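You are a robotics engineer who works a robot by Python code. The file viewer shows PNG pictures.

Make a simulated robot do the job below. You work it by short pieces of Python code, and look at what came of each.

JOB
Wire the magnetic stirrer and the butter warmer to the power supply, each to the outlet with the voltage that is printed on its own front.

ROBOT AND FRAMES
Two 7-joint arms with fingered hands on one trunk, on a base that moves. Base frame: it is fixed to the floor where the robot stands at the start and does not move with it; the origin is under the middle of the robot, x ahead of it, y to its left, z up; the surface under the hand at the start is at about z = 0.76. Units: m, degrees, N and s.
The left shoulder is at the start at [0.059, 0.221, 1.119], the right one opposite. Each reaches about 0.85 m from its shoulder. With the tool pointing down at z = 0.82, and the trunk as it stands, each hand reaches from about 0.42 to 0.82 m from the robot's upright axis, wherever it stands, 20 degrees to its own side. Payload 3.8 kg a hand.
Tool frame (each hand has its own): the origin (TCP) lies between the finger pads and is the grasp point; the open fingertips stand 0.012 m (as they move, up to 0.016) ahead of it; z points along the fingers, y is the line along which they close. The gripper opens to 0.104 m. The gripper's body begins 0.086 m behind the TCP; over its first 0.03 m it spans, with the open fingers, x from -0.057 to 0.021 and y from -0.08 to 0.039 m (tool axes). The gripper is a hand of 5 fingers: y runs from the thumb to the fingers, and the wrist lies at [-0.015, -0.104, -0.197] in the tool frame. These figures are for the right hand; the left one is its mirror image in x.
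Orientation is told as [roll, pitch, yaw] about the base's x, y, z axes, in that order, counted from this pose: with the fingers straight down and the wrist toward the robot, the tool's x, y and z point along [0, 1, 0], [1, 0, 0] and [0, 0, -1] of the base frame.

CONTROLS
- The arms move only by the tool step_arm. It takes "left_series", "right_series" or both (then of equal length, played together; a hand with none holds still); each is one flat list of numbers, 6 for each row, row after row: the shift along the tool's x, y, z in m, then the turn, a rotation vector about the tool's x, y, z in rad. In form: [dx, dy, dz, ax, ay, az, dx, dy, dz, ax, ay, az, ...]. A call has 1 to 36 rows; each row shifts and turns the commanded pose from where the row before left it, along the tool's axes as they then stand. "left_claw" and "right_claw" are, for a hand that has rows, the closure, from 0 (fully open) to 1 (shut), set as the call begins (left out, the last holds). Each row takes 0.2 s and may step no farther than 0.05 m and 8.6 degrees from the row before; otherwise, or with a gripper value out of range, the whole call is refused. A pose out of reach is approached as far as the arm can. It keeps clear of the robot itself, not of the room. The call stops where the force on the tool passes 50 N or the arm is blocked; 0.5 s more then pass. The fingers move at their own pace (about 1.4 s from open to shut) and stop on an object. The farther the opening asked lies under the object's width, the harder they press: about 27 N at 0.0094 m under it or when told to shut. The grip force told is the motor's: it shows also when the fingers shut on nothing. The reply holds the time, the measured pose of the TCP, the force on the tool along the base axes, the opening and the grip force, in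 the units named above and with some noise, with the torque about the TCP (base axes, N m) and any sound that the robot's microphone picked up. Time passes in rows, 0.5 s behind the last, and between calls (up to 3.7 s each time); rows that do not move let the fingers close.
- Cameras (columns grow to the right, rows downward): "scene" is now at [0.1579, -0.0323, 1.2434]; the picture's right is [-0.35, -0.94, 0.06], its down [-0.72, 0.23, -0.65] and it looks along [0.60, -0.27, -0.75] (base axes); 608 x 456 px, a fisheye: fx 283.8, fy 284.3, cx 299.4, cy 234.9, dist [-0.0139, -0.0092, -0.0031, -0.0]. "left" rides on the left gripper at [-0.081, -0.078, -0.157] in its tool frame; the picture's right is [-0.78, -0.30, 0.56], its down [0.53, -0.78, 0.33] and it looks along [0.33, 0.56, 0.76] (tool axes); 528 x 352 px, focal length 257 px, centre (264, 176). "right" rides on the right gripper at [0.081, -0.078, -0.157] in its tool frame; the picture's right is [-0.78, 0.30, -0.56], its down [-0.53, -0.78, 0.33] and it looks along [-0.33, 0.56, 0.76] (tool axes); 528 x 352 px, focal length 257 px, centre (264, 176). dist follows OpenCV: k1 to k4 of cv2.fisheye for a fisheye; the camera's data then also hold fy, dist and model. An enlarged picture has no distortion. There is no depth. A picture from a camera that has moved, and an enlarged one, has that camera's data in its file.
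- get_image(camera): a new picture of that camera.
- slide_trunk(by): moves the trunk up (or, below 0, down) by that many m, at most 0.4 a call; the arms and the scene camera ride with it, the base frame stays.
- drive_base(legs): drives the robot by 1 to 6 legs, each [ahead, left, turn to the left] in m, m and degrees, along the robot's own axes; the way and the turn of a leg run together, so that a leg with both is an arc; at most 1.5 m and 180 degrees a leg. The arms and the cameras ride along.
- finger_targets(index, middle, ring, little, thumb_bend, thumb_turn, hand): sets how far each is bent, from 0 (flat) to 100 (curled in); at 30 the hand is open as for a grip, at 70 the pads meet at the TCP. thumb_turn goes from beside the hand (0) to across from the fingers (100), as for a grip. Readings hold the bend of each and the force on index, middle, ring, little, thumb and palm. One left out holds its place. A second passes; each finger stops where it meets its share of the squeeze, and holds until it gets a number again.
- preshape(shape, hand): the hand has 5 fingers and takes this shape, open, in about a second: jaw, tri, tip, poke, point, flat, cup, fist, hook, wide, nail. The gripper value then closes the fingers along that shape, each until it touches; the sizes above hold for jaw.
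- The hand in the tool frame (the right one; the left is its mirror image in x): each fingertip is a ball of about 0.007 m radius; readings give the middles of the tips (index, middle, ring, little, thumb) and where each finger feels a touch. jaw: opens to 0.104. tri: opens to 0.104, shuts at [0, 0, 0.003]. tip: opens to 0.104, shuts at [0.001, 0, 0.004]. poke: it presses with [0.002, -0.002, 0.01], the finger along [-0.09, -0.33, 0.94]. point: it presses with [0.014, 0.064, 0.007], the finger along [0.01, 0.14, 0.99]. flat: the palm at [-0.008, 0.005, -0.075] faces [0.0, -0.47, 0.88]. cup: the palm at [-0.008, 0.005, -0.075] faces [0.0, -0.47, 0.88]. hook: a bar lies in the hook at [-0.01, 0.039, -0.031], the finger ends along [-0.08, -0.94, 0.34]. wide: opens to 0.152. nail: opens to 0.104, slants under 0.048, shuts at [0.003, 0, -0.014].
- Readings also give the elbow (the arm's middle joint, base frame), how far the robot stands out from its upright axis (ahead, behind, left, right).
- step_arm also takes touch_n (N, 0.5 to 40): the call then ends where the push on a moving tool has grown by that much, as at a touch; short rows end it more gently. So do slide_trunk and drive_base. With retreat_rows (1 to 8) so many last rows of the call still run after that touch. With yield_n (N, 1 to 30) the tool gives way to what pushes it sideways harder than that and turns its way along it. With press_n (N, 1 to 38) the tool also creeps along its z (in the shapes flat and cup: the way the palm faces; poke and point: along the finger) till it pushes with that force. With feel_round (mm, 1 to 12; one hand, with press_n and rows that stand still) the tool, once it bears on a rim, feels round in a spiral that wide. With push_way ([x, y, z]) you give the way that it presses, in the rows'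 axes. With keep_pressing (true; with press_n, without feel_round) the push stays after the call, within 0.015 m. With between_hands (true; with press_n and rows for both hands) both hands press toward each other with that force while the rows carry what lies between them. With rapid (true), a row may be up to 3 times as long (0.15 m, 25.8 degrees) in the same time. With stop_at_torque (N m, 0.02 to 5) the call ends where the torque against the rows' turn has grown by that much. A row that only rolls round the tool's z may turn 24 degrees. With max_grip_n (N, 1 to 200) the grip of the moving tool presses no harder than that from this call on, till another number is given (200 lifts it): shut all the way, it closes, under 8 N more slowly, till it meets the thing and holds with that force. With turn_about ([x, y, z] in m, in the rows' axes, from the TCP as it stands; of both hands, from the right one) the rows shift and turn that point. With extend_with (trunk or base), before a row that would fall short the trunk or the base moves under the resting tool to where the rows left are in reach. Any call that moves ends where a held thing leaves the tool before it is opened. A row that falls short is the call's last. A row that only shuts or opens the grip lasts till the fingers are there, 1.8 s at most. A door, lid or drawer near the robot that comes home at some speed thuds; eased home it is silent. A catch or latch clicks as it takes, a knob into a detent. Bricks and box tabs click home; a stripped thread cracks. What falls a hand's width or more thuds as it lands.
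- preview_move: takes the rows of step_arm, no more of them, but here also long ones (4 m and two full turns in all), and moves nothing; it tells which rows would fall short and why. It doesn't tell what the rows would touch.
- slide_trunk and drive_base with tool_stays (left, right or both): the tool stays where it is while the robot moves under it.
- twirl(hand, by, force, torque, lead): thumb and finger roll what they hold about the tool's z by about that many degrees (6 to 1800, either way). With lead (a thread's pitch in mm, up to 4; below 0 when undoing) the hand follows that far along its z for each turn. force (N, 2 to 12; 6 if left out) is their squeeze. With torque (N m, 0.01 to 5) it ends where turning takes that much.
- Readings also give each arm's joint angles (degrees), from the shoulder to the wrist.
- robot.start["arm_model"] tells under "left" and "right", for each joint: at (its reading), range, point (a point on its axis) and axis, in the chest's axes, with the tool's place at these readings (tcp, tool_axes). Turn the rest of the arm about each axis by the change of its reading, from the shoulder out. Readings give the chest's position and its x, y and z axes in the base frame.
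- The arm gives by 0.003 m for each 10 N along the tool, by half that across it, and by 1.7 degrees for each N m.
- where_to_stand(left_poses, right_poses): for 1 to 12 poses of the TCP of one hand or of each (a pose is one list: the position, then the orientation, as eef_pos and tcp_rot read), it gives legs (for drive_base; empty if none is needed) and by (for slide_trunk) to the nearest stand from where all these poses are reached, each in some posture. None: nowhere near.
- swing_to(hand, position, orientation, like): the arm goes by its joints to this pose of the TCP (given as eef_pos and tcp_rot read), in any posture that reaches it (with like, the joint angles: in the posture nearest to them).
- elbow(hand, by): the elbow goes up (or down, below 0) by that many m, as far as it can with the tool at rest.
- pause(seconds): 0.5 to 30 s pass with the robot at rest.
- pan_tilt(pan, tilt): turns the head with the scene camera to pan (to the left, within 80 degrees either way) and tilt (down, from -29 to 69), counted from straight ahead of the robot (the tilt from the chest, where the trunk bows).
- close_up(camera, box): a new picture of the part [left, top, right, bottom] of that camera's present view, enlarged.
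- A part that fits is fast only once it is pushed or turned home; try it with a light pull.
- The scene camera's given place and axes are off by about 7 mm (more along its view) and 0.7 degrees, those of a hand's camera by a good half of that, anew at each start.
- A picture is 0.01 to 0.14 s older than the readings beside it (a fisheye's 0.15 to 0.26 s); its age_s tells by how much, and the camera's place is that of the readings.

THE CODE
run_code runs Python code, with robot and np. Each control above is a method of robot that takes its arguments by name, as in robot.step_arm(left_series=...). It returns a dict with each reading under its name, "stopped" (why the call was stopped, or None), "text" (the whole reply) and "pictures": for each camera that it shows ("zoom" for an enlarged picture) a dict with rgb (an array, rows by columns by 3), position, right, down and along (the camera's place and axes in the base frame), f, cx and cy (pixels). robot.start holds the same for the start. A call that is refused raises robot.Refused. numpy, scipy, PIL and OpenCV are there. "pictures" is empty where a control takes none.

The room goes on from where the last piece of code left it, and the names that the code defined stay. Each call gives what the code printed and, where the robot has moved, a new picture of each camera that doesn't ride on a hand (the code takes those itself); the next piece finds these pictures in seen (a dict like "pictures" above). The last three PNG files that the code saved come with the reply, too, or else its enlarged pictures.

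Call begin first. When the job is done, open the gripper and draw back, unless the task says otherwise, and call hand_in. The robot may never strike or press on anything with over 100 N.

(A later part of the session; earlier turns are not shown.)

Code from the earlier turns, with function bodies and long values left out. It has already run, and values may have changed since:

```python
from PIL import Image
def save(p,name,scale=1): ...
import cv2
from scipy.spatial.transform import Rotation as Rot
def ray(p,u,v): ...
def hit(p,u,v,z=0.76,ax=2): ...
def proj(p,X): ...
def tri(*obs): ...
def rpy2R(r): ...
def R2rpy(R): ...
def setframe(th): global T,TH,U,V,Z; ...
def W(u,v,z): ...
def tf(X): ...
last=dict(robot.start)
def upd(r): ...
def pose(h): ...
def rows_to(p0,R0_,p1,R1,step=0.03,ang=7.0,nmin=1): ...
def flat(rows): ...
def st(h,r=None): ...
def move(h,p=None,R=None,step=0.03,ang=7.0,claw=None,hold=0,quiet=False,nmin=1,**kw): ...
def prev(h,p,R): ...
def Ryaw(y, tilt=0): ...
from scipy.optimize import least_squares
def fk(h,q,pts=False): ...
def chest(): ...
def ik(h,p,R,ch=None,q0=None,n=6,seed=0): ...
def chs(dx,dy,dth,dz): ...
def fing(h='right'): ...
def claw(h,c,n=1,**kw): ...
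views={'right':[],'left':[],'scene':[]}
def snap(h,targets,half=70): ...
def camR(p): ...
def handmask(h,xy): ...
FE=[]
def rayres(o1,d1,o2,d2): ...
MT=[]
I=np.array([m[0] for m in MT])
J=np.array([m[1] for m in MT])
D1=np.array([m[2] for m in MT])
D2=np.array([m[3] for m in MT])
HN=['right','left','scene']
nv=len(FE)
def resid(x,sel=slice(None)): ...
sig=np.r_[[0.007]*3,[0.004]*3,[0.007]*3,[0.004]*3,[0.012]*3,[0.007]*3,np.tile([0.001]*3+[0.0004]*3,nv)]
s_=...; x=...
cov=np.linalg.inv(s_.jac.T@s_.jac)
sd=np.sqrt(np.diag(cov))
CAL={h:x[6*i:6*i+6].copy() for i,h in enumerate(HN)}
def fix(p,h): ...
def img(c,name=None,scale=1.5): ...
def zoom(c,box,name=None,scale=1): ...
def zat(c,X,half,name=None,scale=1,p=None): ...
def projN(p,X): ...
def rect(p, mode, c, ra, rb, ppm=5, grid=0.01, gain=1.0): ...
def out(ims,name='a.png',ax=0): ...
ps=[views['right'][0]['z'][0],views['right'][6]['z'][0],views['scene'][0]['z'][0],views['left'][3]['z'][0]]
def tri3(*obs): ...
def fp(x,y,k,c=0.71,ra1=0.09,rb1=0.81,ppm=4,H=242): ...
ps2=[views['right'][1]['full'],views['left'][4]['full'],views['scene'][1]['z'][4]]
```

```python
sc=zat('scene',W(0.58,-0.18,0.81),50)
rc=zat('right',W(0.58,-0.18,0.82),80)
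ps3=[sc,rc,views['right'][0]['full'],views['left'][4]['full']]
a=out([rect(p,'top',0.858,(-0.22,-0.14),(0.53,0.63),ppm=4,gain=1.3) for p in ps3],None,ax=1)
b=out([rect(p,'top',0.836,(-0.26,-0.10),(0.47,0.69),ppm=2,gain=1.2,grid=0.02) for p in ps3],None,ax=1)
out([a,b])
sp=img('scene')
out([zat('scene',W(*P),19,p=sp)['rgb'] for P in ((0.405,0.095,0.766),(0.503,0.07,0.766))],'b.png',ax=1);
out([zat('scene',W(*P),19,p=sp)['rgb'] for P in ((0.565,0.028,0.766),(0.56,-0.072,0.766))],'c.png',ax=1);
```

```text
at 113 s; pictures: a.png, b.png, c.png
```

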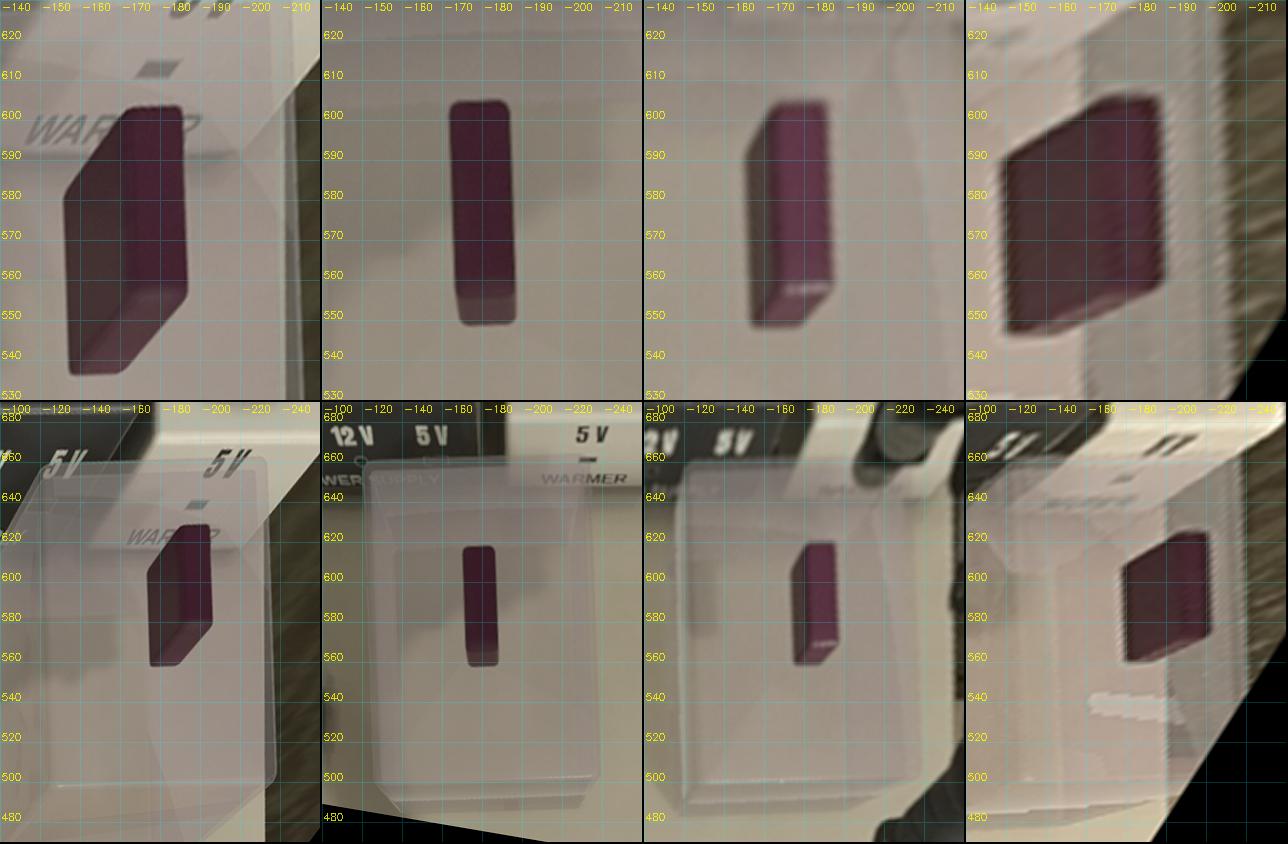

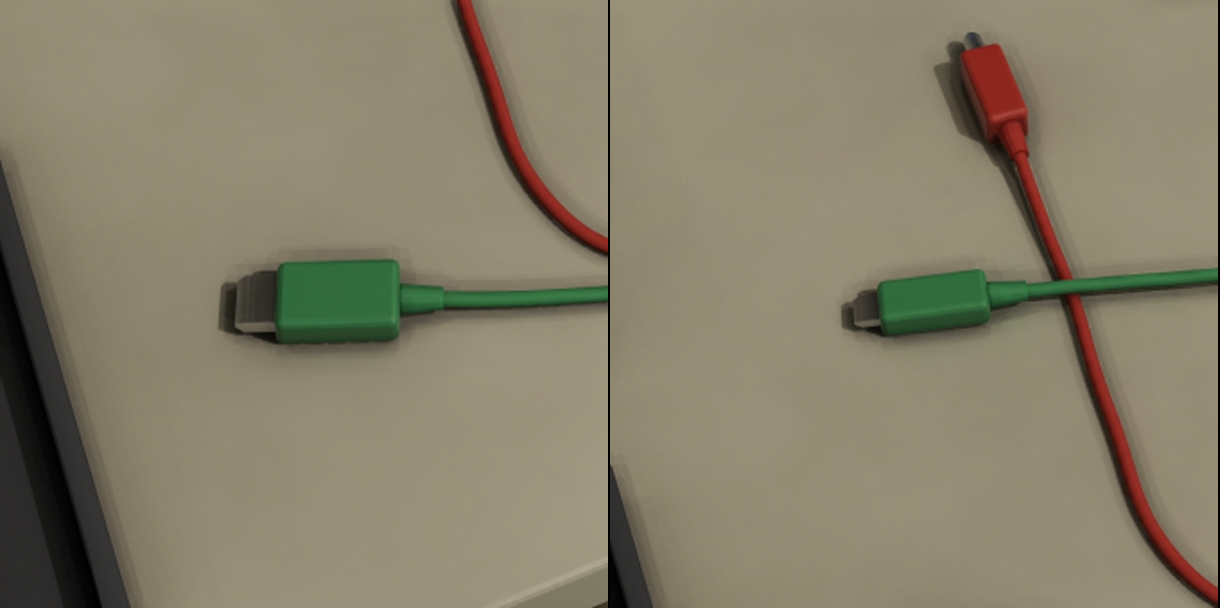

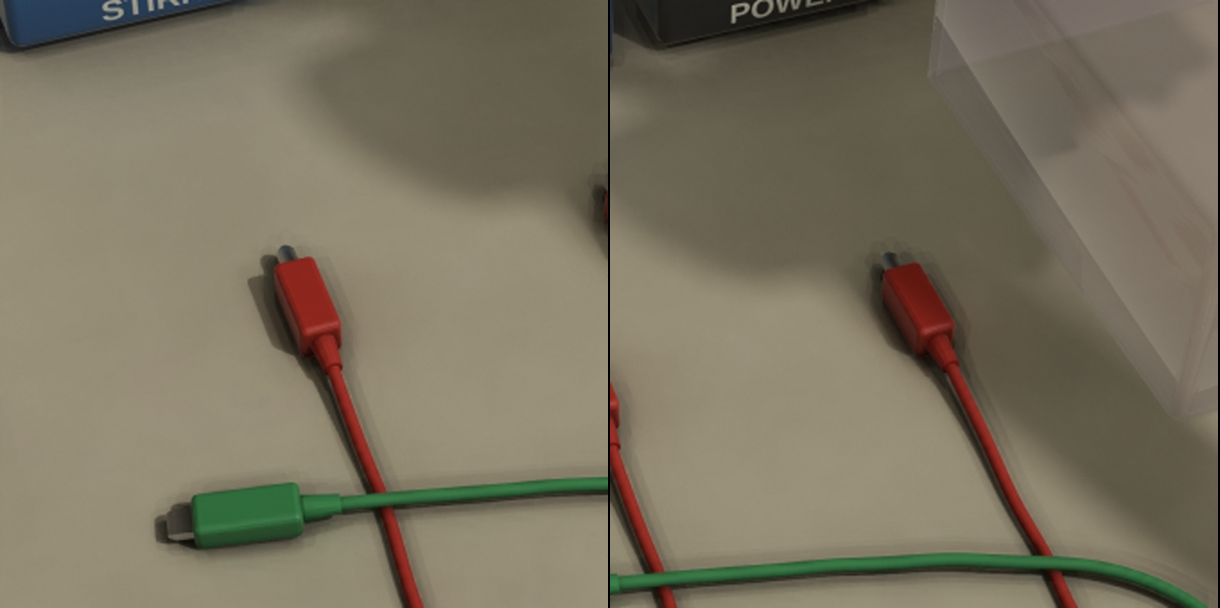

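```python
COV0=np.array([0.5805,-0.180])
out([rect(p,'top',0.76,(-0.32,0.16),(0.30,0.72),ppm=1.5,gain=1.2,grid=0.02) for p in (sp,views['left'][1]['full'])],ax=1);
for y,t in ((92,0),(-88,0),(-88,15)):
    for P in ((0.58,-0.18,0.848),(0.58,-0.18,0.90),(0.42,-0.215,0.90),(0.42,-0.215,0.848)):
        o=ik('right',W(*P),Ryaw(y,t),q0=last['right_joint angles'],n=4);print(y,t,P,[(a,b.astype(int).tolist(),np.round(e,2).tolist()) for a,b,e in o[:2]])
print(last['right_joint angles'])
```

```text
92 0 (0.58, -0.18, 0.848) [(25.3, [85, 52, -75, 50, -62, 90, 84], [0.27, -0.24, 1.07]), (23.2, [81, 51, -67, 50, -67, 92, 85], [0.27, -0.24, 1.06])]
92 0 (0.58, -0.18, 0.9) [(21.5, [90, 54, -76, 53, -61, 94, 88], [0.27, -0.24, 1.09]), (21.4, [90, 54, -76, 53, -61, 94, 88], [0.27, -0.24, 1.09])]
92 0 (0.42, -0.215, 0.9) [(31.3, [-8, 93, 12, 94, 129, -84, -91], [0.11, -0.32, 1.13]), (29.0, [57, 89, -50, 94, -54, 86, 91], [0.11, -0.32, 1.11])]
92 0 (0.42, -0.215, 0.848) [(34.8, [56, 88, -56, 93, -55, 80, 86], [0.11, -0.32, 1.1]), (33.7, [35, 87, -34, 93, -56, 81, 87], [0.11, -0.32, 1.1])]
-88 0 (0.58, -0.18, 0.848) [(7.2, [46, -1, 9, 87, -45, -108, 61], [0.27, -0.02, 0.9]), (5.9, [77, 51, -70, 87, 43, -109, 116], [0.27, -0.23, 1.05])]
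-88 0 (0.58, -0.18, 0.9) [(9.8, [53, -11, 19, 88, 120, 105, -130], [0.3, 0.02, 0.93]), (8.9, [-48, 138, 40, 88, 84, -86, 126], [0.28, -0.21, 1.22])]
-88 0 (0.42, -0.215, 0.9) [(18.0, [-10, 128, 3, 126, 81, -80, 137], [0.17, -0.25, 1.28]), (15.6, [-10, 131, 2, 126, 83, -77, 138], [0.17, -0.24, 1.29])]
-88 0 (0.42, -0.215, 0.848) [(19.6, [-31, 108, 23, 124, 64, -93, 137], [0.17, -0.3, 1.18]), (19.6, [-24, 118, 12, 124, 70, -84, 141], [0.18, -0.28, 1.22])]
-88 15 (0.58, -0.18, 0.848) [(14.2, [36, 1, 8, 100, 143, 101, -110], [0.23, -0.03, 0.87]), (14.0, [-50, 133, 35, 100, 69, -75, 148], [0.27, -0.23, 1.21])]
-88 15 (0.58, -0.18, 0.9) [(16.4, [-43, 131, 37, 102, 71, -80, 142], [0.25, -0.24, 1.22]), (8.1, [41, 1, 7, 102, 141, 107, -115], [0.25, -0.04, 0.88])]
-88 15 (0.42, -0.215, 0.9) [(8.0, [-19, 84, 24, 136, 45, -104, 132], [0.09, -0.32, 1.09]), (8.0, [6, 111, -9, 136, 60, -85, 146], [0.11, -0.3, 1.22])]
-88 15 (0.42, -0.215, 0.848) [(10.1, [-12, 87, 6, 134, 41, -97, 138], [0.1, -0.32, 1.1]), (10.1, [11, -1, 18, 134, -31, -104, 59], [0.11, -0.03, 0.83])]
[-33.7, 70.4, 60.1, 119.7, 71.3, -70.1, 50.2]
at 113 s; pictures: a.png
```

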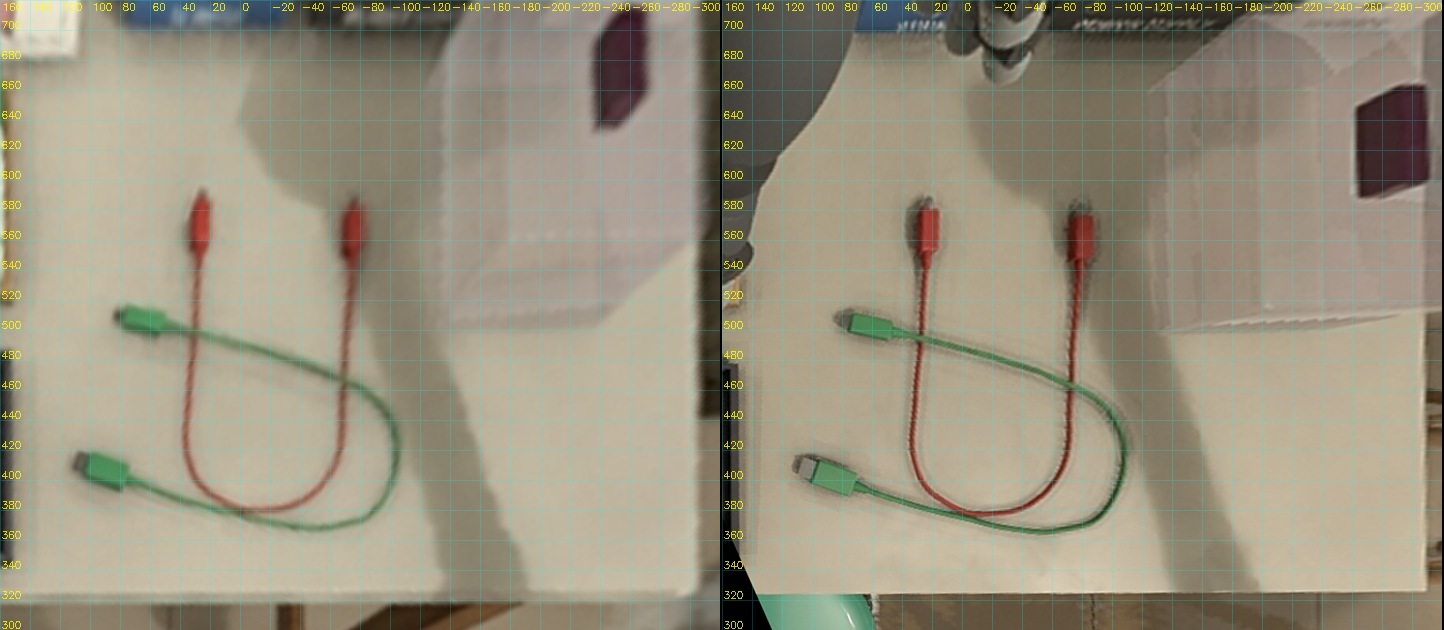

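```python
upd(robot.preshape(shape='tri',hand='right'))
t=prev('right',W(0.58,-0.18,0.92),Ryaw(92,0));print(t[:300])
if t.startswith('every'):
    move('right',W(0.58,-0.18,0.92),Ryaw(92,0),step=0.04,ang=8,claw=0.55)
    move('right',W(0.5805,-0.18,0.875),Ryaw(92,0),step=0.015)
    print(last['right_joint angles'],tf(last['right_elbow']));fing()
    out([zat('scene',W(0.58,-0.18,0.86),45)['rgb'],zat('right',W(0.58,-0.18,0.86),90)['rgb']],ax=1)
```

```text
every row is in reach
right fingertips at the last pose, as now bent (base frame): [[0.501, -0.295, 0.914], [0.518, -0.3, 0.913], [0.515, -0.368, 0.972], [0.525, -0.372, 0.979], [0.476, -0.411, 0.916]]
right uvz [ 0.5806 -0.1821  0.9162] rpy [0.0, -0.3, 73.4] F(uvz) [ 0.6 -0.9 -0.5] w 0.0471 g 0.1 ff [0.0, 0.0, 0.0, 0.0, 0.0, 0.0] stop None
right uvz [ 0.5796 -0.1786  0.8751] rpy [0.3, 0.1, 73.4] F(uvz) [ 0.4  0.3 -0.8] w 0.0471 g 0.1 ff [0.0, 0.0, 0.1, 0.0, 0.0, 0.0] stop None
[-66.0, 130.0, 51.4, 52.9, 151.9, -80.9, -103.9] [ 0.2837 -0.2337  1.1473]
tri w 0.0471 bend [52.0, 52.0, 95.0, 96.0, 52.0, 100.0]
   [[0.0087, 0.0306, 0.0045], [-0.0087, 0.0309, 0.004], [-0.0252, -0.0071, -0.0551], [-0.0361, -0.0075, -0.0619], [-0.0002, -0.0323, 0.003]]
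at 121 s; pictures: scene, a.png
```

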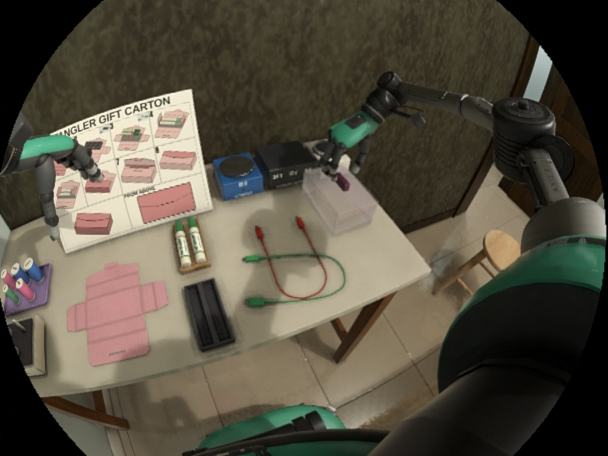

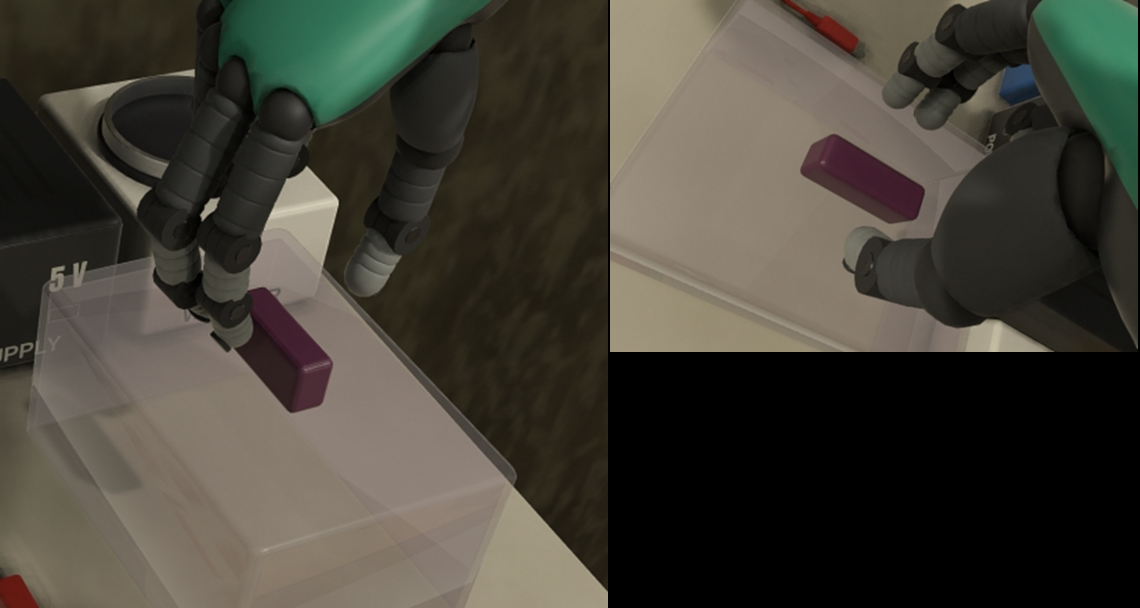

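```python
print(prev('right',W(0.5805,-0.18,0.851),Ryaw(92,0))[:200])
move('right',W(0.5805,-0.18,0.8515),Ryaw(92,0),step=0.008,touch_n=4)
claw('right',1.0,n=5,max_grip_n=15);st('right');fing()
COVG=pose('right')
move('right',pose('right')[0]+[0,0,0.02],Ryaw(92,0),step=0.006,hold=3)
out([zat('scene',W(0.58,-0.18,0.83),55)['rgb'],zat('right',W(0.58,-0.18,0.86),110)['rgb']],ax=1);
```

```text
every row is in reach
right fingertips at the last pose, as now bent (base frame): [[0.494, -0.322, 0.848], [0.511, -0.327, 0.848], [0.516, -0.368, 0.907], [0.526, -0.372, 0.914], [0.485, -0.385, 0.84
right uvz [ 0.58   -0.1786  0.8518] rpy [-0.2, 0.4, 73.9] F(uvz) [ 0.3 -0.4 -0.4] w 0.0471 g 0.1 ff [0.0, 0.1, 0.0, 0.0, 0.0, 0.0] stop None
right uvz [ 0.5799 -0.1791  0.8519] rpy [-0.2, 0.3, 73.8] F(uvz) [-0.4  0.1 -0.1] w 0.0109 g 15.0 ff [7.6, 6.6, 0.0, 0.0, 14.4, 0.1] stop None
tri w 0.0109 bend [68.0, 68.0, 100.0, 100.0, 64.0, 100.0]
   [[0.0096, 0.0104, 0.0033], [-0.0076, 0.0107, 0.0045], [-0.025, -0.007, -0.063], [-0.0364, -0.0069, -0.0683], [0.0001, -0.0158, 0.003]]
right uvz [ 0.5818 -0.1796  0.8713] rpy [-0.1, -0.2, 73.4] F(uvz) [-0.3 -0.1 -1.9] w 0.0109 g 14.7 ff [7.4, 7.2, 0.1, 0.0, 14.5, 0.0] stop None
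at 128 s; pictures: scene, a.png
```

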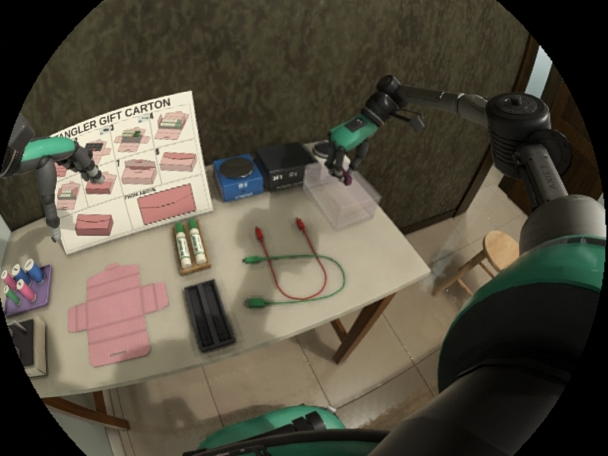

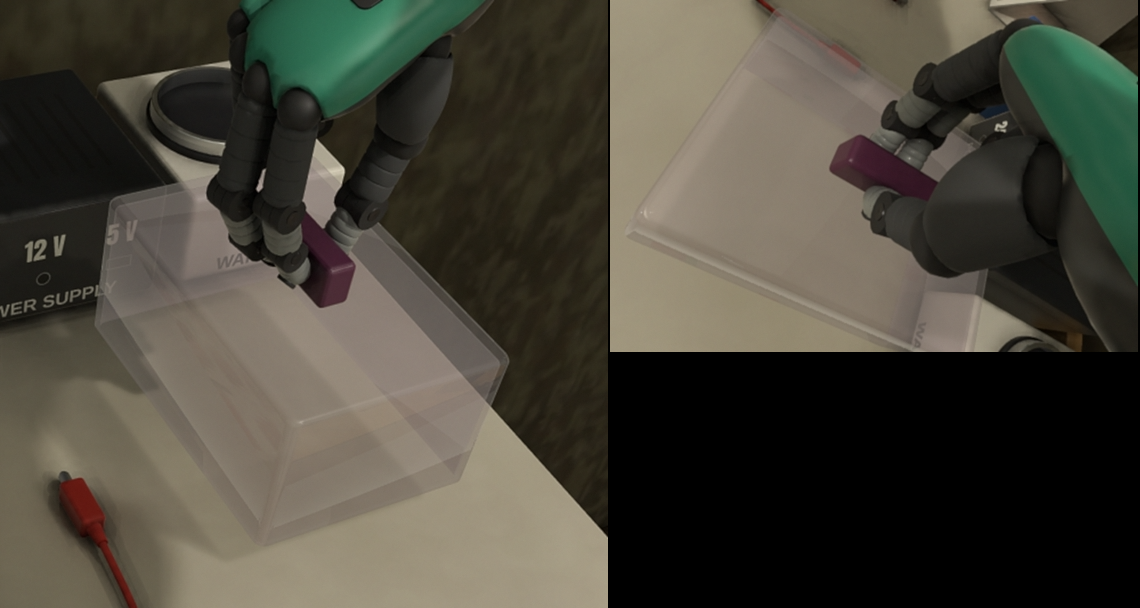

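```python
print(prev('right',W(0.424,-0.228,0.872),Ryaw(90,0))[:100])
move('right',W(0.424,-0.228,0.872),Ryaw(90,0),step=0.015)
move('right',W(0.424,-0.228,0.850),Ryaw(90,0),step=0.003,touch_n=2.5)
upd(robot.pause(seconds=1));st('right')
out([zat('scene',W(0.42,-0.22,0.80),65)['rgb'],img('right')['rgb']],ax=1);
```

```text
every row is in reach
right fingertips at the last pose, as now bent (base frame): [[0.323, -0.338, 
right uvz [ 0.423  -0.2268  0.874 ] rpy [0.0, 0.4, 71.8] F(uvz) [-0.7 -0.  -0.3] w 0.0106 g 14.8 ff [7.1, 6.3, 0.0, 0.0, 13.5, 0.1] stop None
right uvz [ 0.4228 -0.2288  0.8528] rpy [0.0, -0.2, 71.4] F(uvz) [ 1.   0.3 -1.3] w 0.0087 g 15.1 ff [7.2, 6.4, 0.0, 0.1, 13.5, 0.0] stop stopped in row 9 (right hand): the force on the tool changed by as much as was asked; the commanded pose now lies on the row's line, as far along as the tool got
right uvz [ 0.4227 -0.2288  0.8528] rpy [0.0, -0.2, 71.4] F(uvz) [ 0.7 -0.1 -1.3] w 0.0087 g 15.3 ff [7.3, 6.2, 0.0, 0.0, 13.3, 0.0] stop None
at 134 s; pictures: scene, a.png
```

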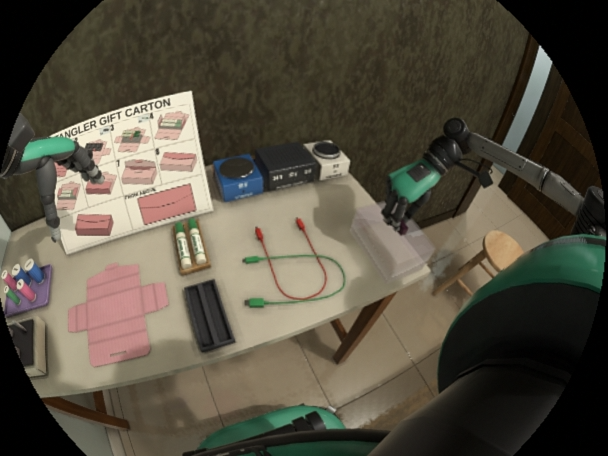

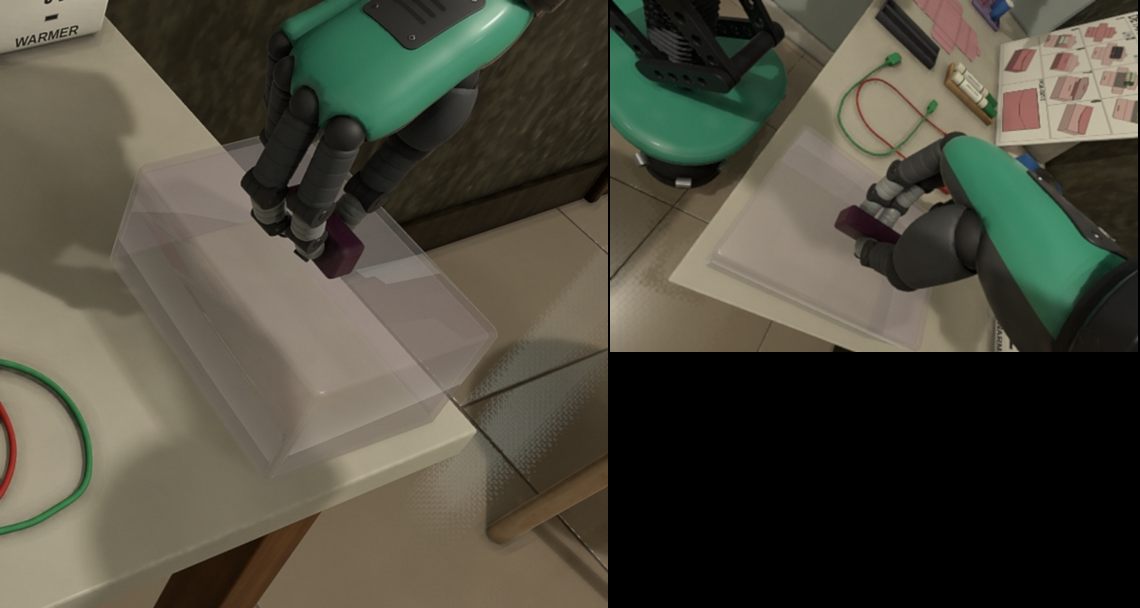

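```python
move('right',pose('right')[0]+[0,0,-0.0012],hold=3)
claw('right',0.55,n=4);st('right')
move('right',W(0.424,-0.228,0.93),Ryaw(90,0),step=0.015)
sp=img('scene')
out([zat('scene',W(*P),19,p=sp)['rgb'] for P in ((0.695,-0.14,0.787),(0.695,-0.24,0.787))],'a.png',ax=1);
out([rect(sp,'top',0.76,(-0.32,0.16),(0.30,0.72),ppm=1.5,gain=1.2,grid=0.02)],'b.png');
```

```text
right uvz [ 0.4228 -0.2288  0.8525] rpy [0.0, -0.2, 71.4] F(uvz) [-0.8 -0.8  2.9] w 0.0087 g 15.0 ff [7.3, 6.4, 0.0, 0.0, 13.9, 0.0] stop None
right uvz [ 0.4232 -0.2289  0.8524] rpy [0.0, -0.2, 71.4] F(uvz) [-0.8  0.2 -0.7] w 0.0456 g 0.1 ff [0.0, 0.1, 0.0, 0.1, 0.0, 0.1] stop None
right uvz [ 0.4237 -0.2289  0.9288] rpy [0.0, -0.2, 71.4] F(uvz) [0.4 0.6 0. ] w 0.0456 g 0.0 ff [0.1, 0.0, 0.1, 0.1, 0.0, 0.0] stop None
at 139 s; pictures: scene, a.png, b.png
```

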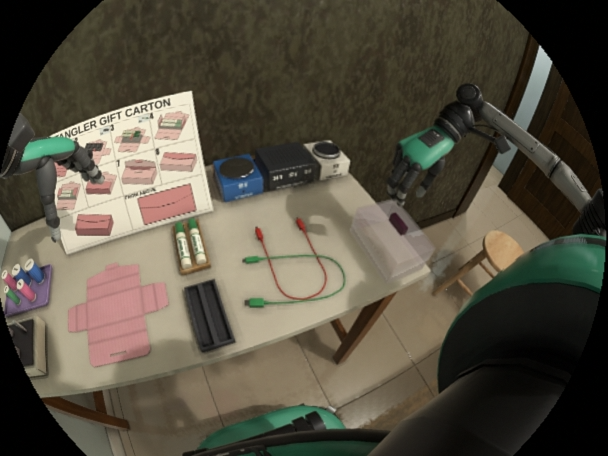

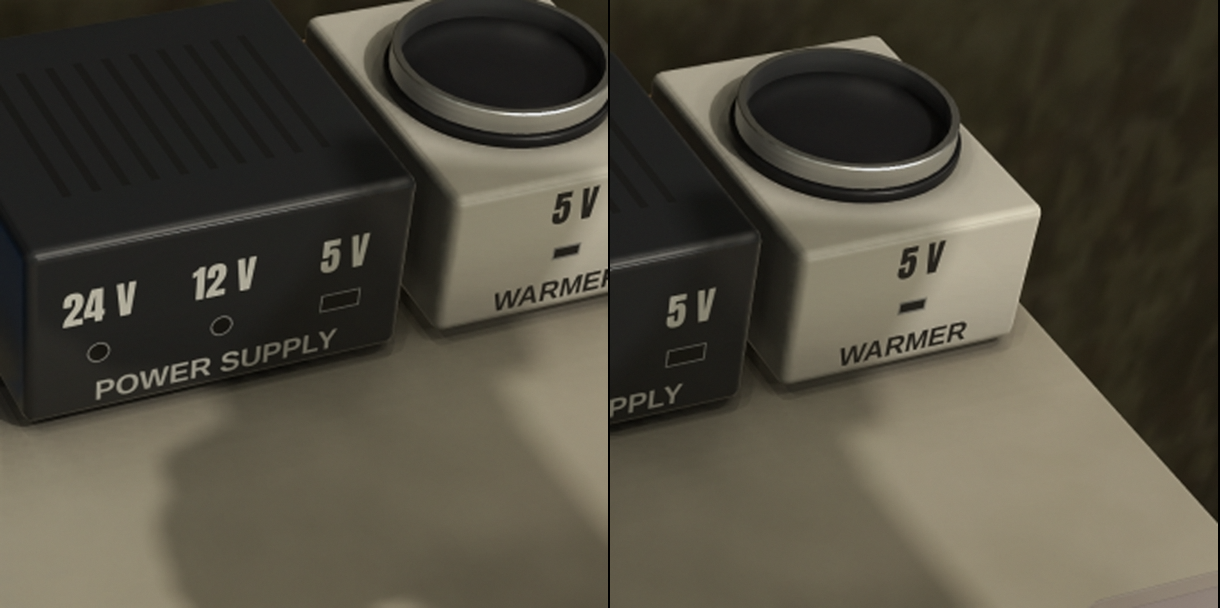

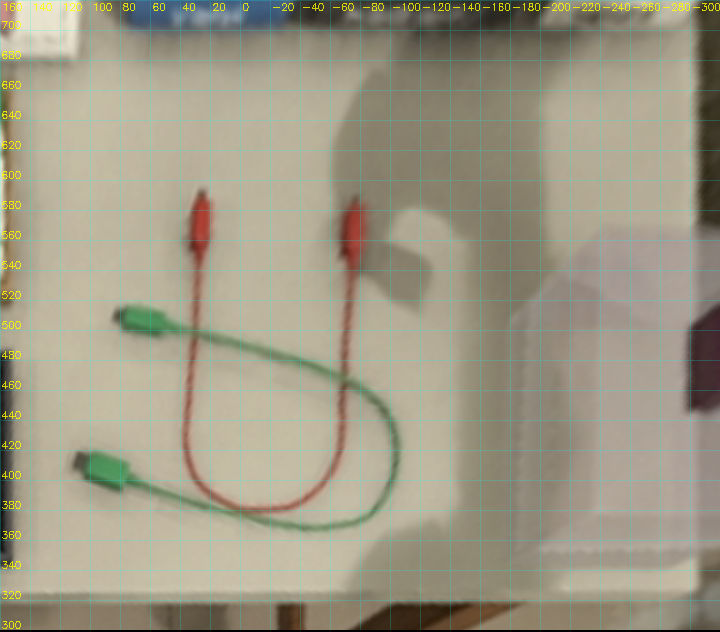

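```python
for t in (20,30):
  for P in ((0.665,0.025,0.79),(0.565,0.028,0.77),(0.56,-0.07,0.77),(0.665,-0.11,0.79),(0.665,-0.243,0.79)):
    for q0 in ([58,41,-46,67,14,-80,118],[-46,135,47,100,60,-77,150]):
        o=ik('right',W(*P),Ryaw(-90,t),q0=q0,n=1);print(t,P,[(a,b.astype(int).tolist(),np.round(e,2).tolist()) for a,b,e in o[:1]])
print(last['right_joint angles'],last['chest position'],last['trunk travel left (down, up)'])
```

```text
20 (0.665, 0.025, 0.79) [(14.2, [76, 18, -77, 67, 29, -101, 142], [0.34, -0.09, 1.01])]
20 (0.665, 0.025, 0.79) []
20 (0.565, 0.028, 0.77) [(0.3, [55, 26, -63, 94, 13, -115, 143], [0.28, -0.13, 0.94])]
20 (0.565, 0.028, 0.77) []
20 (0.56, -0.07, 0.77) [(5.9, [44, 37, -49, 101, 9, -109, 133], [0.23, -0.18, 0.93])]
20 (0.56, -0.07, 0.77) []
20 (0.665, -0.11, 0.79) [(18.6, [63, 33, -58, 75, 17, -96, 127], [0.29, -0.16, 0.98])]
20 (0.665, -0.11, 0.79) []
20 (0.665, -0.243, 0.79) [(29.6, [57, 42, -44, 71, 16, -85, 114], [0.26, -0.2, 0.98])]
20 (0.665, -0.243, 0.79) [(0.4, [-66, 143, 34, 71, 72, -58, 143], [0.32, -0.19, 1.16])]
30 (0.665, 0.025, 0.79) [(14.8, [68, 21, -71, 75, 15, -100, 146], [0.32, -0.1, 0.98])]
30 (0.665, 0.025, 0.79) []
30 (0.565, 0.028, 0.77) [(3.5, [48, 26, -59, 99, 0, -112, 145], [0.26, -0.13, 0.91])]
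30 (0.565, 0.028, 0.77) []
30 (0.56, -0.07, 0.77) [(11.0, [39, 40, -49, 106, 1, -104, 140], [0.21, -0.19, 0.92])]
30 (0.56, -0.07, 0.77) []
30 (0.665, -0.11, 0.79) [(22.3, [54, 34, -51, 83, 6, -93, 132], [0.27, -0.17, 0.95])]
30 (0.665, -0.11, 0.79) []
30 (0.665, -0.243, 0.79) [(35.1, [47, 43, -37, 79, 9, -80, 121], [0.23, -0.21, 0.96])]
30 (0.665, -0.243, 0.79) [(2.8, [-63, 140, 30, 79, 59, -54, 161], [0.31, -0.2, 1.17])]
[-28.7, 90.6, 38.9, 92.1, 127.7, -88.7, -87.7] [0.0985, 0.1738, 1.1278] [-0.201, 0.255]
at 139 s; pictures: none, as the robot has not moved
```

```python
upd(robot.preshape(shape='tip',hand='right'))
move('right',W(0.46,-0.2,1.02),Ryaw(60,10),step=0.04,ang=8,claw=0.6)
o=ik('right',W(0.55,-0.14,1.0),Ryaw(-70,30),q0=[54,34,-51,83,6,-93,132],n=1);print(o)
r=upd(robot.swing_to(hand='right',position=W(0.55,-0.14,1.0).tolist(),orientation=R2rpy(Ryaw(-70,30)).tolist(),like=o[0][1].tolist()));st('right');print(last['right_joint angles'],tf(last['right_elbow']))
print(prev('right',W(0.60,-0.15,0.84),Ryaw(-80,35))[:300])
```

```text
right uvz [ 0.4616 -0.1986  1.0189] rpy [9.9, 0.4, 41.5] F(uvz) [ 0.1 -0.1  0.6] w 0.0455 g 6.8 ff [0.0, 0.0, 0.0, 0.0, 0.0, 0.1] stop None
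[(15.6, array([ 57.,  69., -35., 125.,  39., -99., 116.]), array([ 0.1805, -0.2919,  1.0572]))]
right uvz [ 0.5511 -0.1396  0.9993] rpy [30.3, -0.1, -88.7] F(uvz) [ 0.7  1.1 -0.2] w 0.0418 g 0.1 ff [0.0, 0.1, 0.0, 0.0, 0.1, 0.0] stop None
[54.8, 68.1, -32.7, 125.4, 38.2, -100.4, 115.7] [ 0.1825 -0.2925  1.0485]
every row is in reach
right fingertips at the last pose, as now bent (base frame): [[0.518, -0.36, 0.837], [0.486, -0.323, 0.874], [0.469, -0.318, 0.871], [0.457, -0.314, 0.871], [0.525, -0.304, 0.838]]
at 145 s; pictures: scene
```

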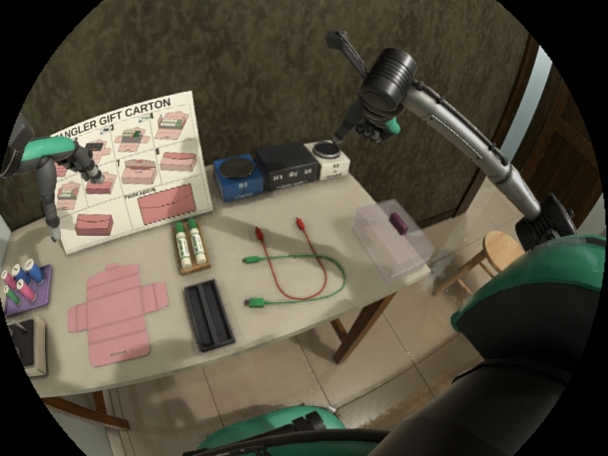

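```python
SK=dict(warm=np.array([0.695,-0.243,0.7875]),p5=np.array([0.695,-0.153,0.7875]),p12=np.array([0.695,-0.1103,0.7875]),stir=np.array([0.695,0.0247,0.787]))
SV={k:[] for k in SK}
move('right',W(0.62,-0.2,0.90),Ryaw(-90,30),step=0.03,quiet=True)
for P,R,ks in (((0.63,-0.243,0.81),Ryaw(-90,30),('warm','p5')),((0.62,-0.22,0.82),Ryaw(-65,50),('warm','p5','p12')),((0.63,-0.135,0.81),Ryaw(-90,30),('warm','p5','p12')),((0.62,-0.06,0.82),Ryaw(-70,50),('p5','p12','stir')),((0.63,0.025,0.81),Ryaw(-90,30),('stir','p12'))):
    t=prev('right',W(*P),R)
    if not t.startswith('every'): print(t[:300]);continue
    move('right',W(*P),R,step=0.025,hold=1);print(last['right_joint angles'],tf(last['right_elbow']))
    p=img('right')
    for k in ks: SV[k].append(zat('right',W(*SK[k]),30,p=p))
for k in SK: SV[k].append(zat('scene',W(*SK[k]),19)) if k=='warm' else None
rows=[]
for k in SK:
    c=np.round(SK[k],3);rows.append(out([rect(p,'front',0.695,(c[1]-0.015,c[1]+0.015),(0.777,0.799),ppm=10,grid=0.005,gain=1.6) for p in SV[k]],None,ax=1))
out(rows);
```

```text
right uvz [ 0.6289 -0.2408  0.8106] rpy [29.7, -0.2, -108.7] F(uvz) [-0.8 -0.8 -1.1] w 0.0418 g 0.1 ff [0.0, 0.0, 0.1, 0.0, 0.0, 0.0] stop None
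[47.9, 53.9, -44.0, 90.7, 16.5, -84.3, 127.2] [ 0.2087 -0.2494  0.9865]
right uvz [ 0.6203 -0.2206  0.82  ] rpy [49.8, 0.1, -83.4] F(uvz) [-0.2  0.6  0.7] w 0.0418 g 0.0 ff [0.0, 0.1, 0.0, 0.1, 0.0, 0.1] stop None
[30.0, 73.0, -41.1, 103.0, 9.0, -43.3, 141.7] [ 0.1325 -0.302   1.0319]
right uvz [ 0.6297 -0.1367  0.8099] rpy [30.1, -0.1, -108.6] F(uvz) [-0.6  0.4 -0.7] w 0.0418 g 0.1 ff [0.1, 0.0, 0.0, 0.0, 0.0, 0.0] stop None
[50.2, 43.0, -48.1, 94.6, 9.8, -96.0, 132.4] [ 0.2405 -0.2069  0.959 ]
right uvz [ 0.621  -0.0586  0.8207] rpy [50.4, 0.2, -88.5] F(uvz) [0.3 0.4 0.2] w 0.0418 g 0.1 ff [0.0, 0.0, 0.0, 0.0, 0.0, 0.0] stop None
[39.1, 51.4, -50.7, 111.1, -3.9, -73.8, 144.2] [ 0.1917 -0.2395  0.9556]
right uvz [0.6294 0.0243 0.8085] rpy [29.8, 0.0, -108.7] F(uvz) [ 0.4 -0.9 -0.4] w 0.0418 g 0.1 ff [0.1, 0.0, 0.0, 0.1, 0.0, 0.1] stop None
[54.5, 20.0, -54.1, 87.3, -0.8, -108.7, 136.8] [ 0.2876 -0.1033  0.9334]
at 155 s; pictures: scene, a.png
```

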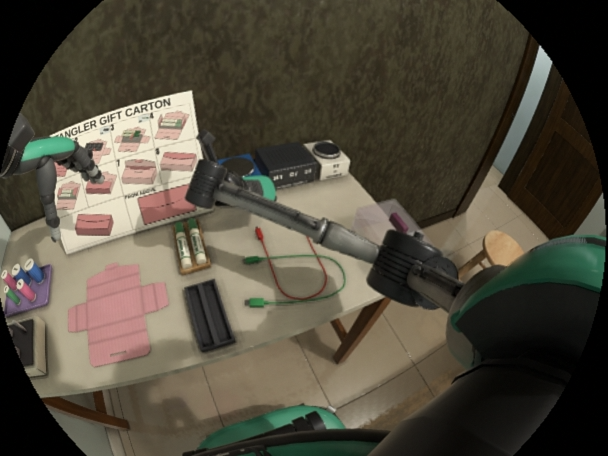

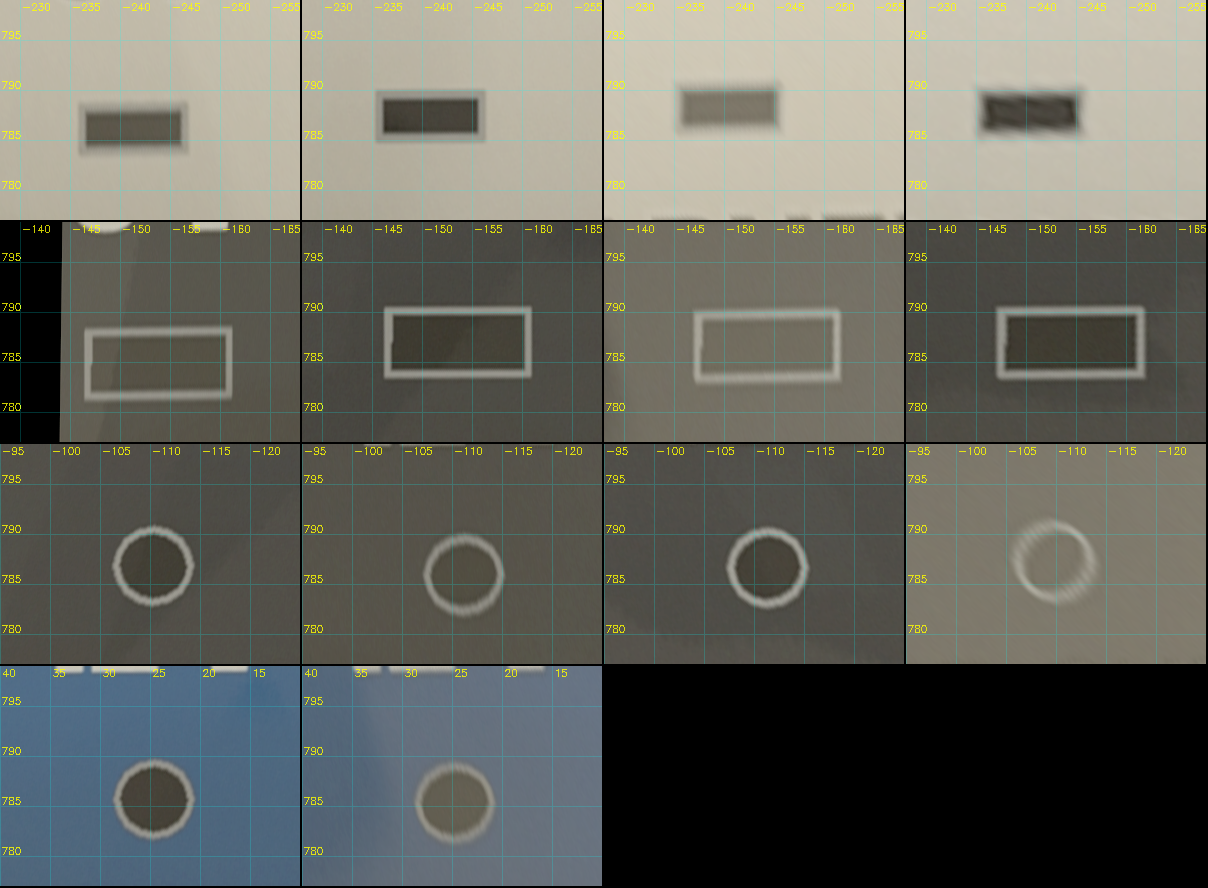

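```python
SK=dict(warm=np.array([0.695,-0.2408,0.7873]),p5=np.array([0.695,-0.154,0.7866]),p12=np.array([0.695,-0.1108,0.7866]),stir=np.array([0.695,0.0247,0.7856]))
pl=img('left');pL,RL=pose('left');CAMT={'left':(RL.T@(pl['position']-pL),RL.T@camR(pl))}
pr=img('right');pR,RR_=pose('right');CAMT['right']=(RR_.T@(pr['position']-pR),RR_.T@camR(pr))
def lookpose(h,cam,tgt,px,roll):
    d=W(*tgt)-W(*cam);d/=np.linalg.norm(d)
    c=np.array([(px[0]-264)/257,(px[1]-176)/257,1]);c/=np.linalg.norm(c)
    Rc=Rot.align_vectors([d,-Z],[c,[0,1,0]],weights=[1e4,1])[0].as_matrix()
    Rc=Rot.from_rotvec(d*np.radians(roll)).as_matrix()@Rc
    R=Rc@CAMT[h][1].T
    return W(*cam)-R@CAMT[h][0],R
for cam in ((0.58,0.42,0.92),(0.52,0.40,0.90)):
  for px in ((380,90),(400,176)):
    for roll in (-60,-30,0,30,60,90):
        p,R=lookpose('left',cam,(0.68,0.0,0.787),px,roll)
        o=ik('left',p,R,q0=last['left_joint angles'],n=2)
        print(cam,px,roll,'tcp',np.round(tf(p),3),'wrist',np.round(tf(p+R@[0.015,-0.104,-0.197]),2),[(a,b.astype(int).tolist(),np.round(e,2).tolist()) for a,b,e in o[:1]])
```

```text
(0.58, 0.42, 0.92) (380, 90) -60 tcp [0.573 0.297 0.766] wrist [0.56 0.5  0.85] [(50.0, [44, 30, -34, 62, 105, -65, 5], [0.24, 0.55, 0.92])]
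(0.58, 0.42, 0.92) (380, 90) -30 tcp [0.632 0.312 0.763] wrist [0.61 0.51 0.86] [(42.9, [58, 27, -46, 45, 117, -61, -32], [0.29, 0.53, 0.95])]
(0.58, 0.42, 0.92) (380, 90) 0 tcp [0.687 0.317 0.79 ] wrist [0.64 0.51 0.9 ] [(29.4, [65, 19, -37, 31, 111, -64, -64], [0.32, 0.5, 0.98])]
(0.58, 0.42, 0.92) (380, 90) 30 tcp [0.722 0.31  0.84 ] wrist [0.65 0.5  0.94] [(32.3, [67, 18, -31, 34, 108, -64, -89], [0.33, 0.49, 0.99])]
(0.58, 0.42, 0.92) (380, 90) 60 tcp [0.729 0.293 0.898] wrist [0.64 0.48 0.98] [(47.9, [71, 29, -54, 50, -47, 54, 66], [0.32, 0.54, 1.01])]
(0.58, 0.42, 0.92) (380, 90) 90 tcp [0.705 0.271 0.95 ] wrist [0.61 0.46 1.01] [(57.2, [66, 34, -50, 67, -49, 51, 44], [0.3, 0.56, 1.0])]
(0.58, 0.42, 0.92) (400, 176) -60 tcp [0.624 0.292 0.777] wrist [0.55 0.49 0.84] [(34.4, [49, 38, -54, 66, 130, -38, -1], [0.25, 0.58, 0.94])]
(0.58, 0.42, 0.92) (400, 176) -30 tcp [0.671 0.297 0.795] wrist [0.6  0.5  0.85] [(39.3, [53, 24, -37, 46, 125, -52, -38], [0.28, 0.52, 0.94])]
(0.58, 0.42, 0.92) (400, 176) 0 tcp [0.704 0.293 0.834] wrist [0.64 0.5  0.88] [(24.0, [65, 15, -30, 26, 124, -66, -73], [0.33, 0.48, 0.98])]
(0.58, 0.42, 0.92) (400, 176) 30 tcp [0.713 0.28  0.882] wrist [0.66 0.49 0.92] [(17.7, [71, 11, -19, 20, 114, -76, -99], [0.34, 0.46, 1.01])]
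(0.58, 0.42, 0.92) (400, 176) 60 tcp [0.698 0.262 0.927] wrist [0.66 0.48 0.97] [(37.9, [67, 16, -28, 40, 121, -76, -116], [0.33, 0.49, 0.99])]
(0.58, 0.42, 0.92) (400, 176) 90 tcp [0.66  0.244 0.956] wrist [0.63 0.46 1.01] [(46.3, [70, 31, -53, 60, -39, 69, 39], [0.31, 0.55, 1.0])]
(0.52, 0.4, 0.9) (380, 90) -60 tcp [0.533 0.272 0.751] wrist [0.49 0.48 0.83] [(54.1, [32, 38, -39, 81, 110, -46, 11], [0.19, 0.58, 0.91])]
(0.52, 0.4, 0.9) (380, 90) -30 tcp [0.59  0.295 0.748] wrist [0.53 0.49 0.84] [(41.4, [45, 39, -50, 70, 123, -41, -25], [0.23, 0.58, 0.94])]
(0.52, 0.4, 0.9) (380, 90) 0 tcp [0.643 0.308 0.776] wrist [0.57 0.49 0.87] [(42.2, [50, 36, -47, 65, 122, -42, -53], [0.25, 0.57, 0.94])]
(0.52, 0.4, 0.9) (380, 90) 30 tcp [0.678 0.308 0.826] wrist [0.58 0.49 0.92] [(62.4, [59, 39, -58, 68, -44, 36, 96], [0.27, 0.58, 0.98])]
(0.52, 0.4, 0.9) (380, 90) 60 tcp [0.686 0.295 0.885] wrist [0.57 0.47 0.96] [(62.2, [56, 39, -48, 76, -53, 37, 75], [0.26, 0.58, 0.97])]
(0.52, 0.4, 0.9) (380, 90) 90 tcp [0.665 0.272 0.937] wrist [0.55 0.45 0.99] [(55.7, [52, 41, -42, 88, -58, 36, 53], [0.25, 0.59, 0.96])]
(0.52, 0.4, 0.9) (400, 176) -60 tcp [0.584 0.274 0.762] wrist [0.48 0.46 0.82] [(36.0, [37, 43, -51, 83, 128, -21, 2], [0.2, 0.6, 0.93])]
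(0.52, 0.4, 0.9) (400, 176) -30 tcp [0.63  0.287 0.781] wrist [0.53 0.48 0.83] [(46.2, [34, 28, -29, 70, 118, -38, -30], [0.21, 0.54, 0.89])]
(0.52, 0.4, 0.9) (400, 176) 0 tcp [0.662 0.289 0.821] wrist [0.57 0.49 0.86] [(41.9, [41, 24, -25, 62, 122, -47, -63], [0.24, 0.52, 0.9])]
(0.52, 0.4, 0.9) (400, 176) 30 tcp [0.673 0.279 0.869] wrist [0.59 0.48 0.9 ] [(57.3, [56, 34, -51, 62, -27, 46, 80], [0.27, 0.56, 0.96])]
(0.52, 0.4, 0.9) (400, 176) 60 tcp [0.659 0.261 0.915] wrist [0.59 0.47 0.95] [(57.9, [56, 35, -46, 70, -37, 51, 62], [0.27, 0.57, 0.96])]
(0.52, 0.4, 0.9) (400, 176) 90 tcp [0.625 0.239 0.944] wrist [0.56 0.45 0.99] [(61.4, [55, 38, -45, 83, -44, 52, 44], [0.26, 0.58, 0.96])]
at 155 s; pictures: none, as the robot has not moved
```

```python
upd(robot.preshape(shape='fist',hand='left'))
LOBS=lookpose('left',(0.50,0.40,0.94),(0.66,0.0,0.78),(400,176),-25);print(tf(LOBS[0]))
t=prev('left',*LOBS);print(t[:300])
if t.startswith('every'): move('left',*LOBS,step=0.03,ang=8);print(last['left_joint angles'],tf(last['left_elbow']))
for t_ in (30,25):
    print(prev('right',W(0.563,0.029,0.771),Ryaw(-91,t_))[:300])
img('left','a.png');
```

```text
[0.612  0.2992 0.8128]
every row is in reach
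left fingertips at the last pose, as now bent (base frame): [[0.68, 0.133, 0.845], [0.687, 0.139, 0.834], [0.694, 0.151, 0.825], [0.7, 0.155, 0.815], [0.687, 0.086, 0.847]]
left uvz [0.6135 0.2995 0.8137] rpy [-53.9, -19.2, -29.2] F(uvz) [-0.8  0.1  0.4] w 0.096 g 0.1 ff [0.1, 0.0, 0.0, 0.0, 0.0, 0.0] stop None
[29.3, 29.8, -20.3, 83.0, 98.7, -42.0, -17.1] [0.1911 0.5484 0.8867]
every row is in reach
right fingertips at the last pose, as now bent (base frame): [[0.536, -0.178, 0.767], [0.516, -0.136, 0.807], [0.5, -0.127, 0.806], [0.488, -0.121, 0.806], [0.555, -0.124, 0.768]]
every row is in reach
right fingertips at the last pose, as now bent (base frame): [[0.536, -0.177, 0.767], [0.519, -0.137, 0.809], [0.503, -0.128, 0.81], [0.491, -0.122, 0.812], [0.554, -0.124, 0.768]]
at 159 s; pictures: scene, a.png
```

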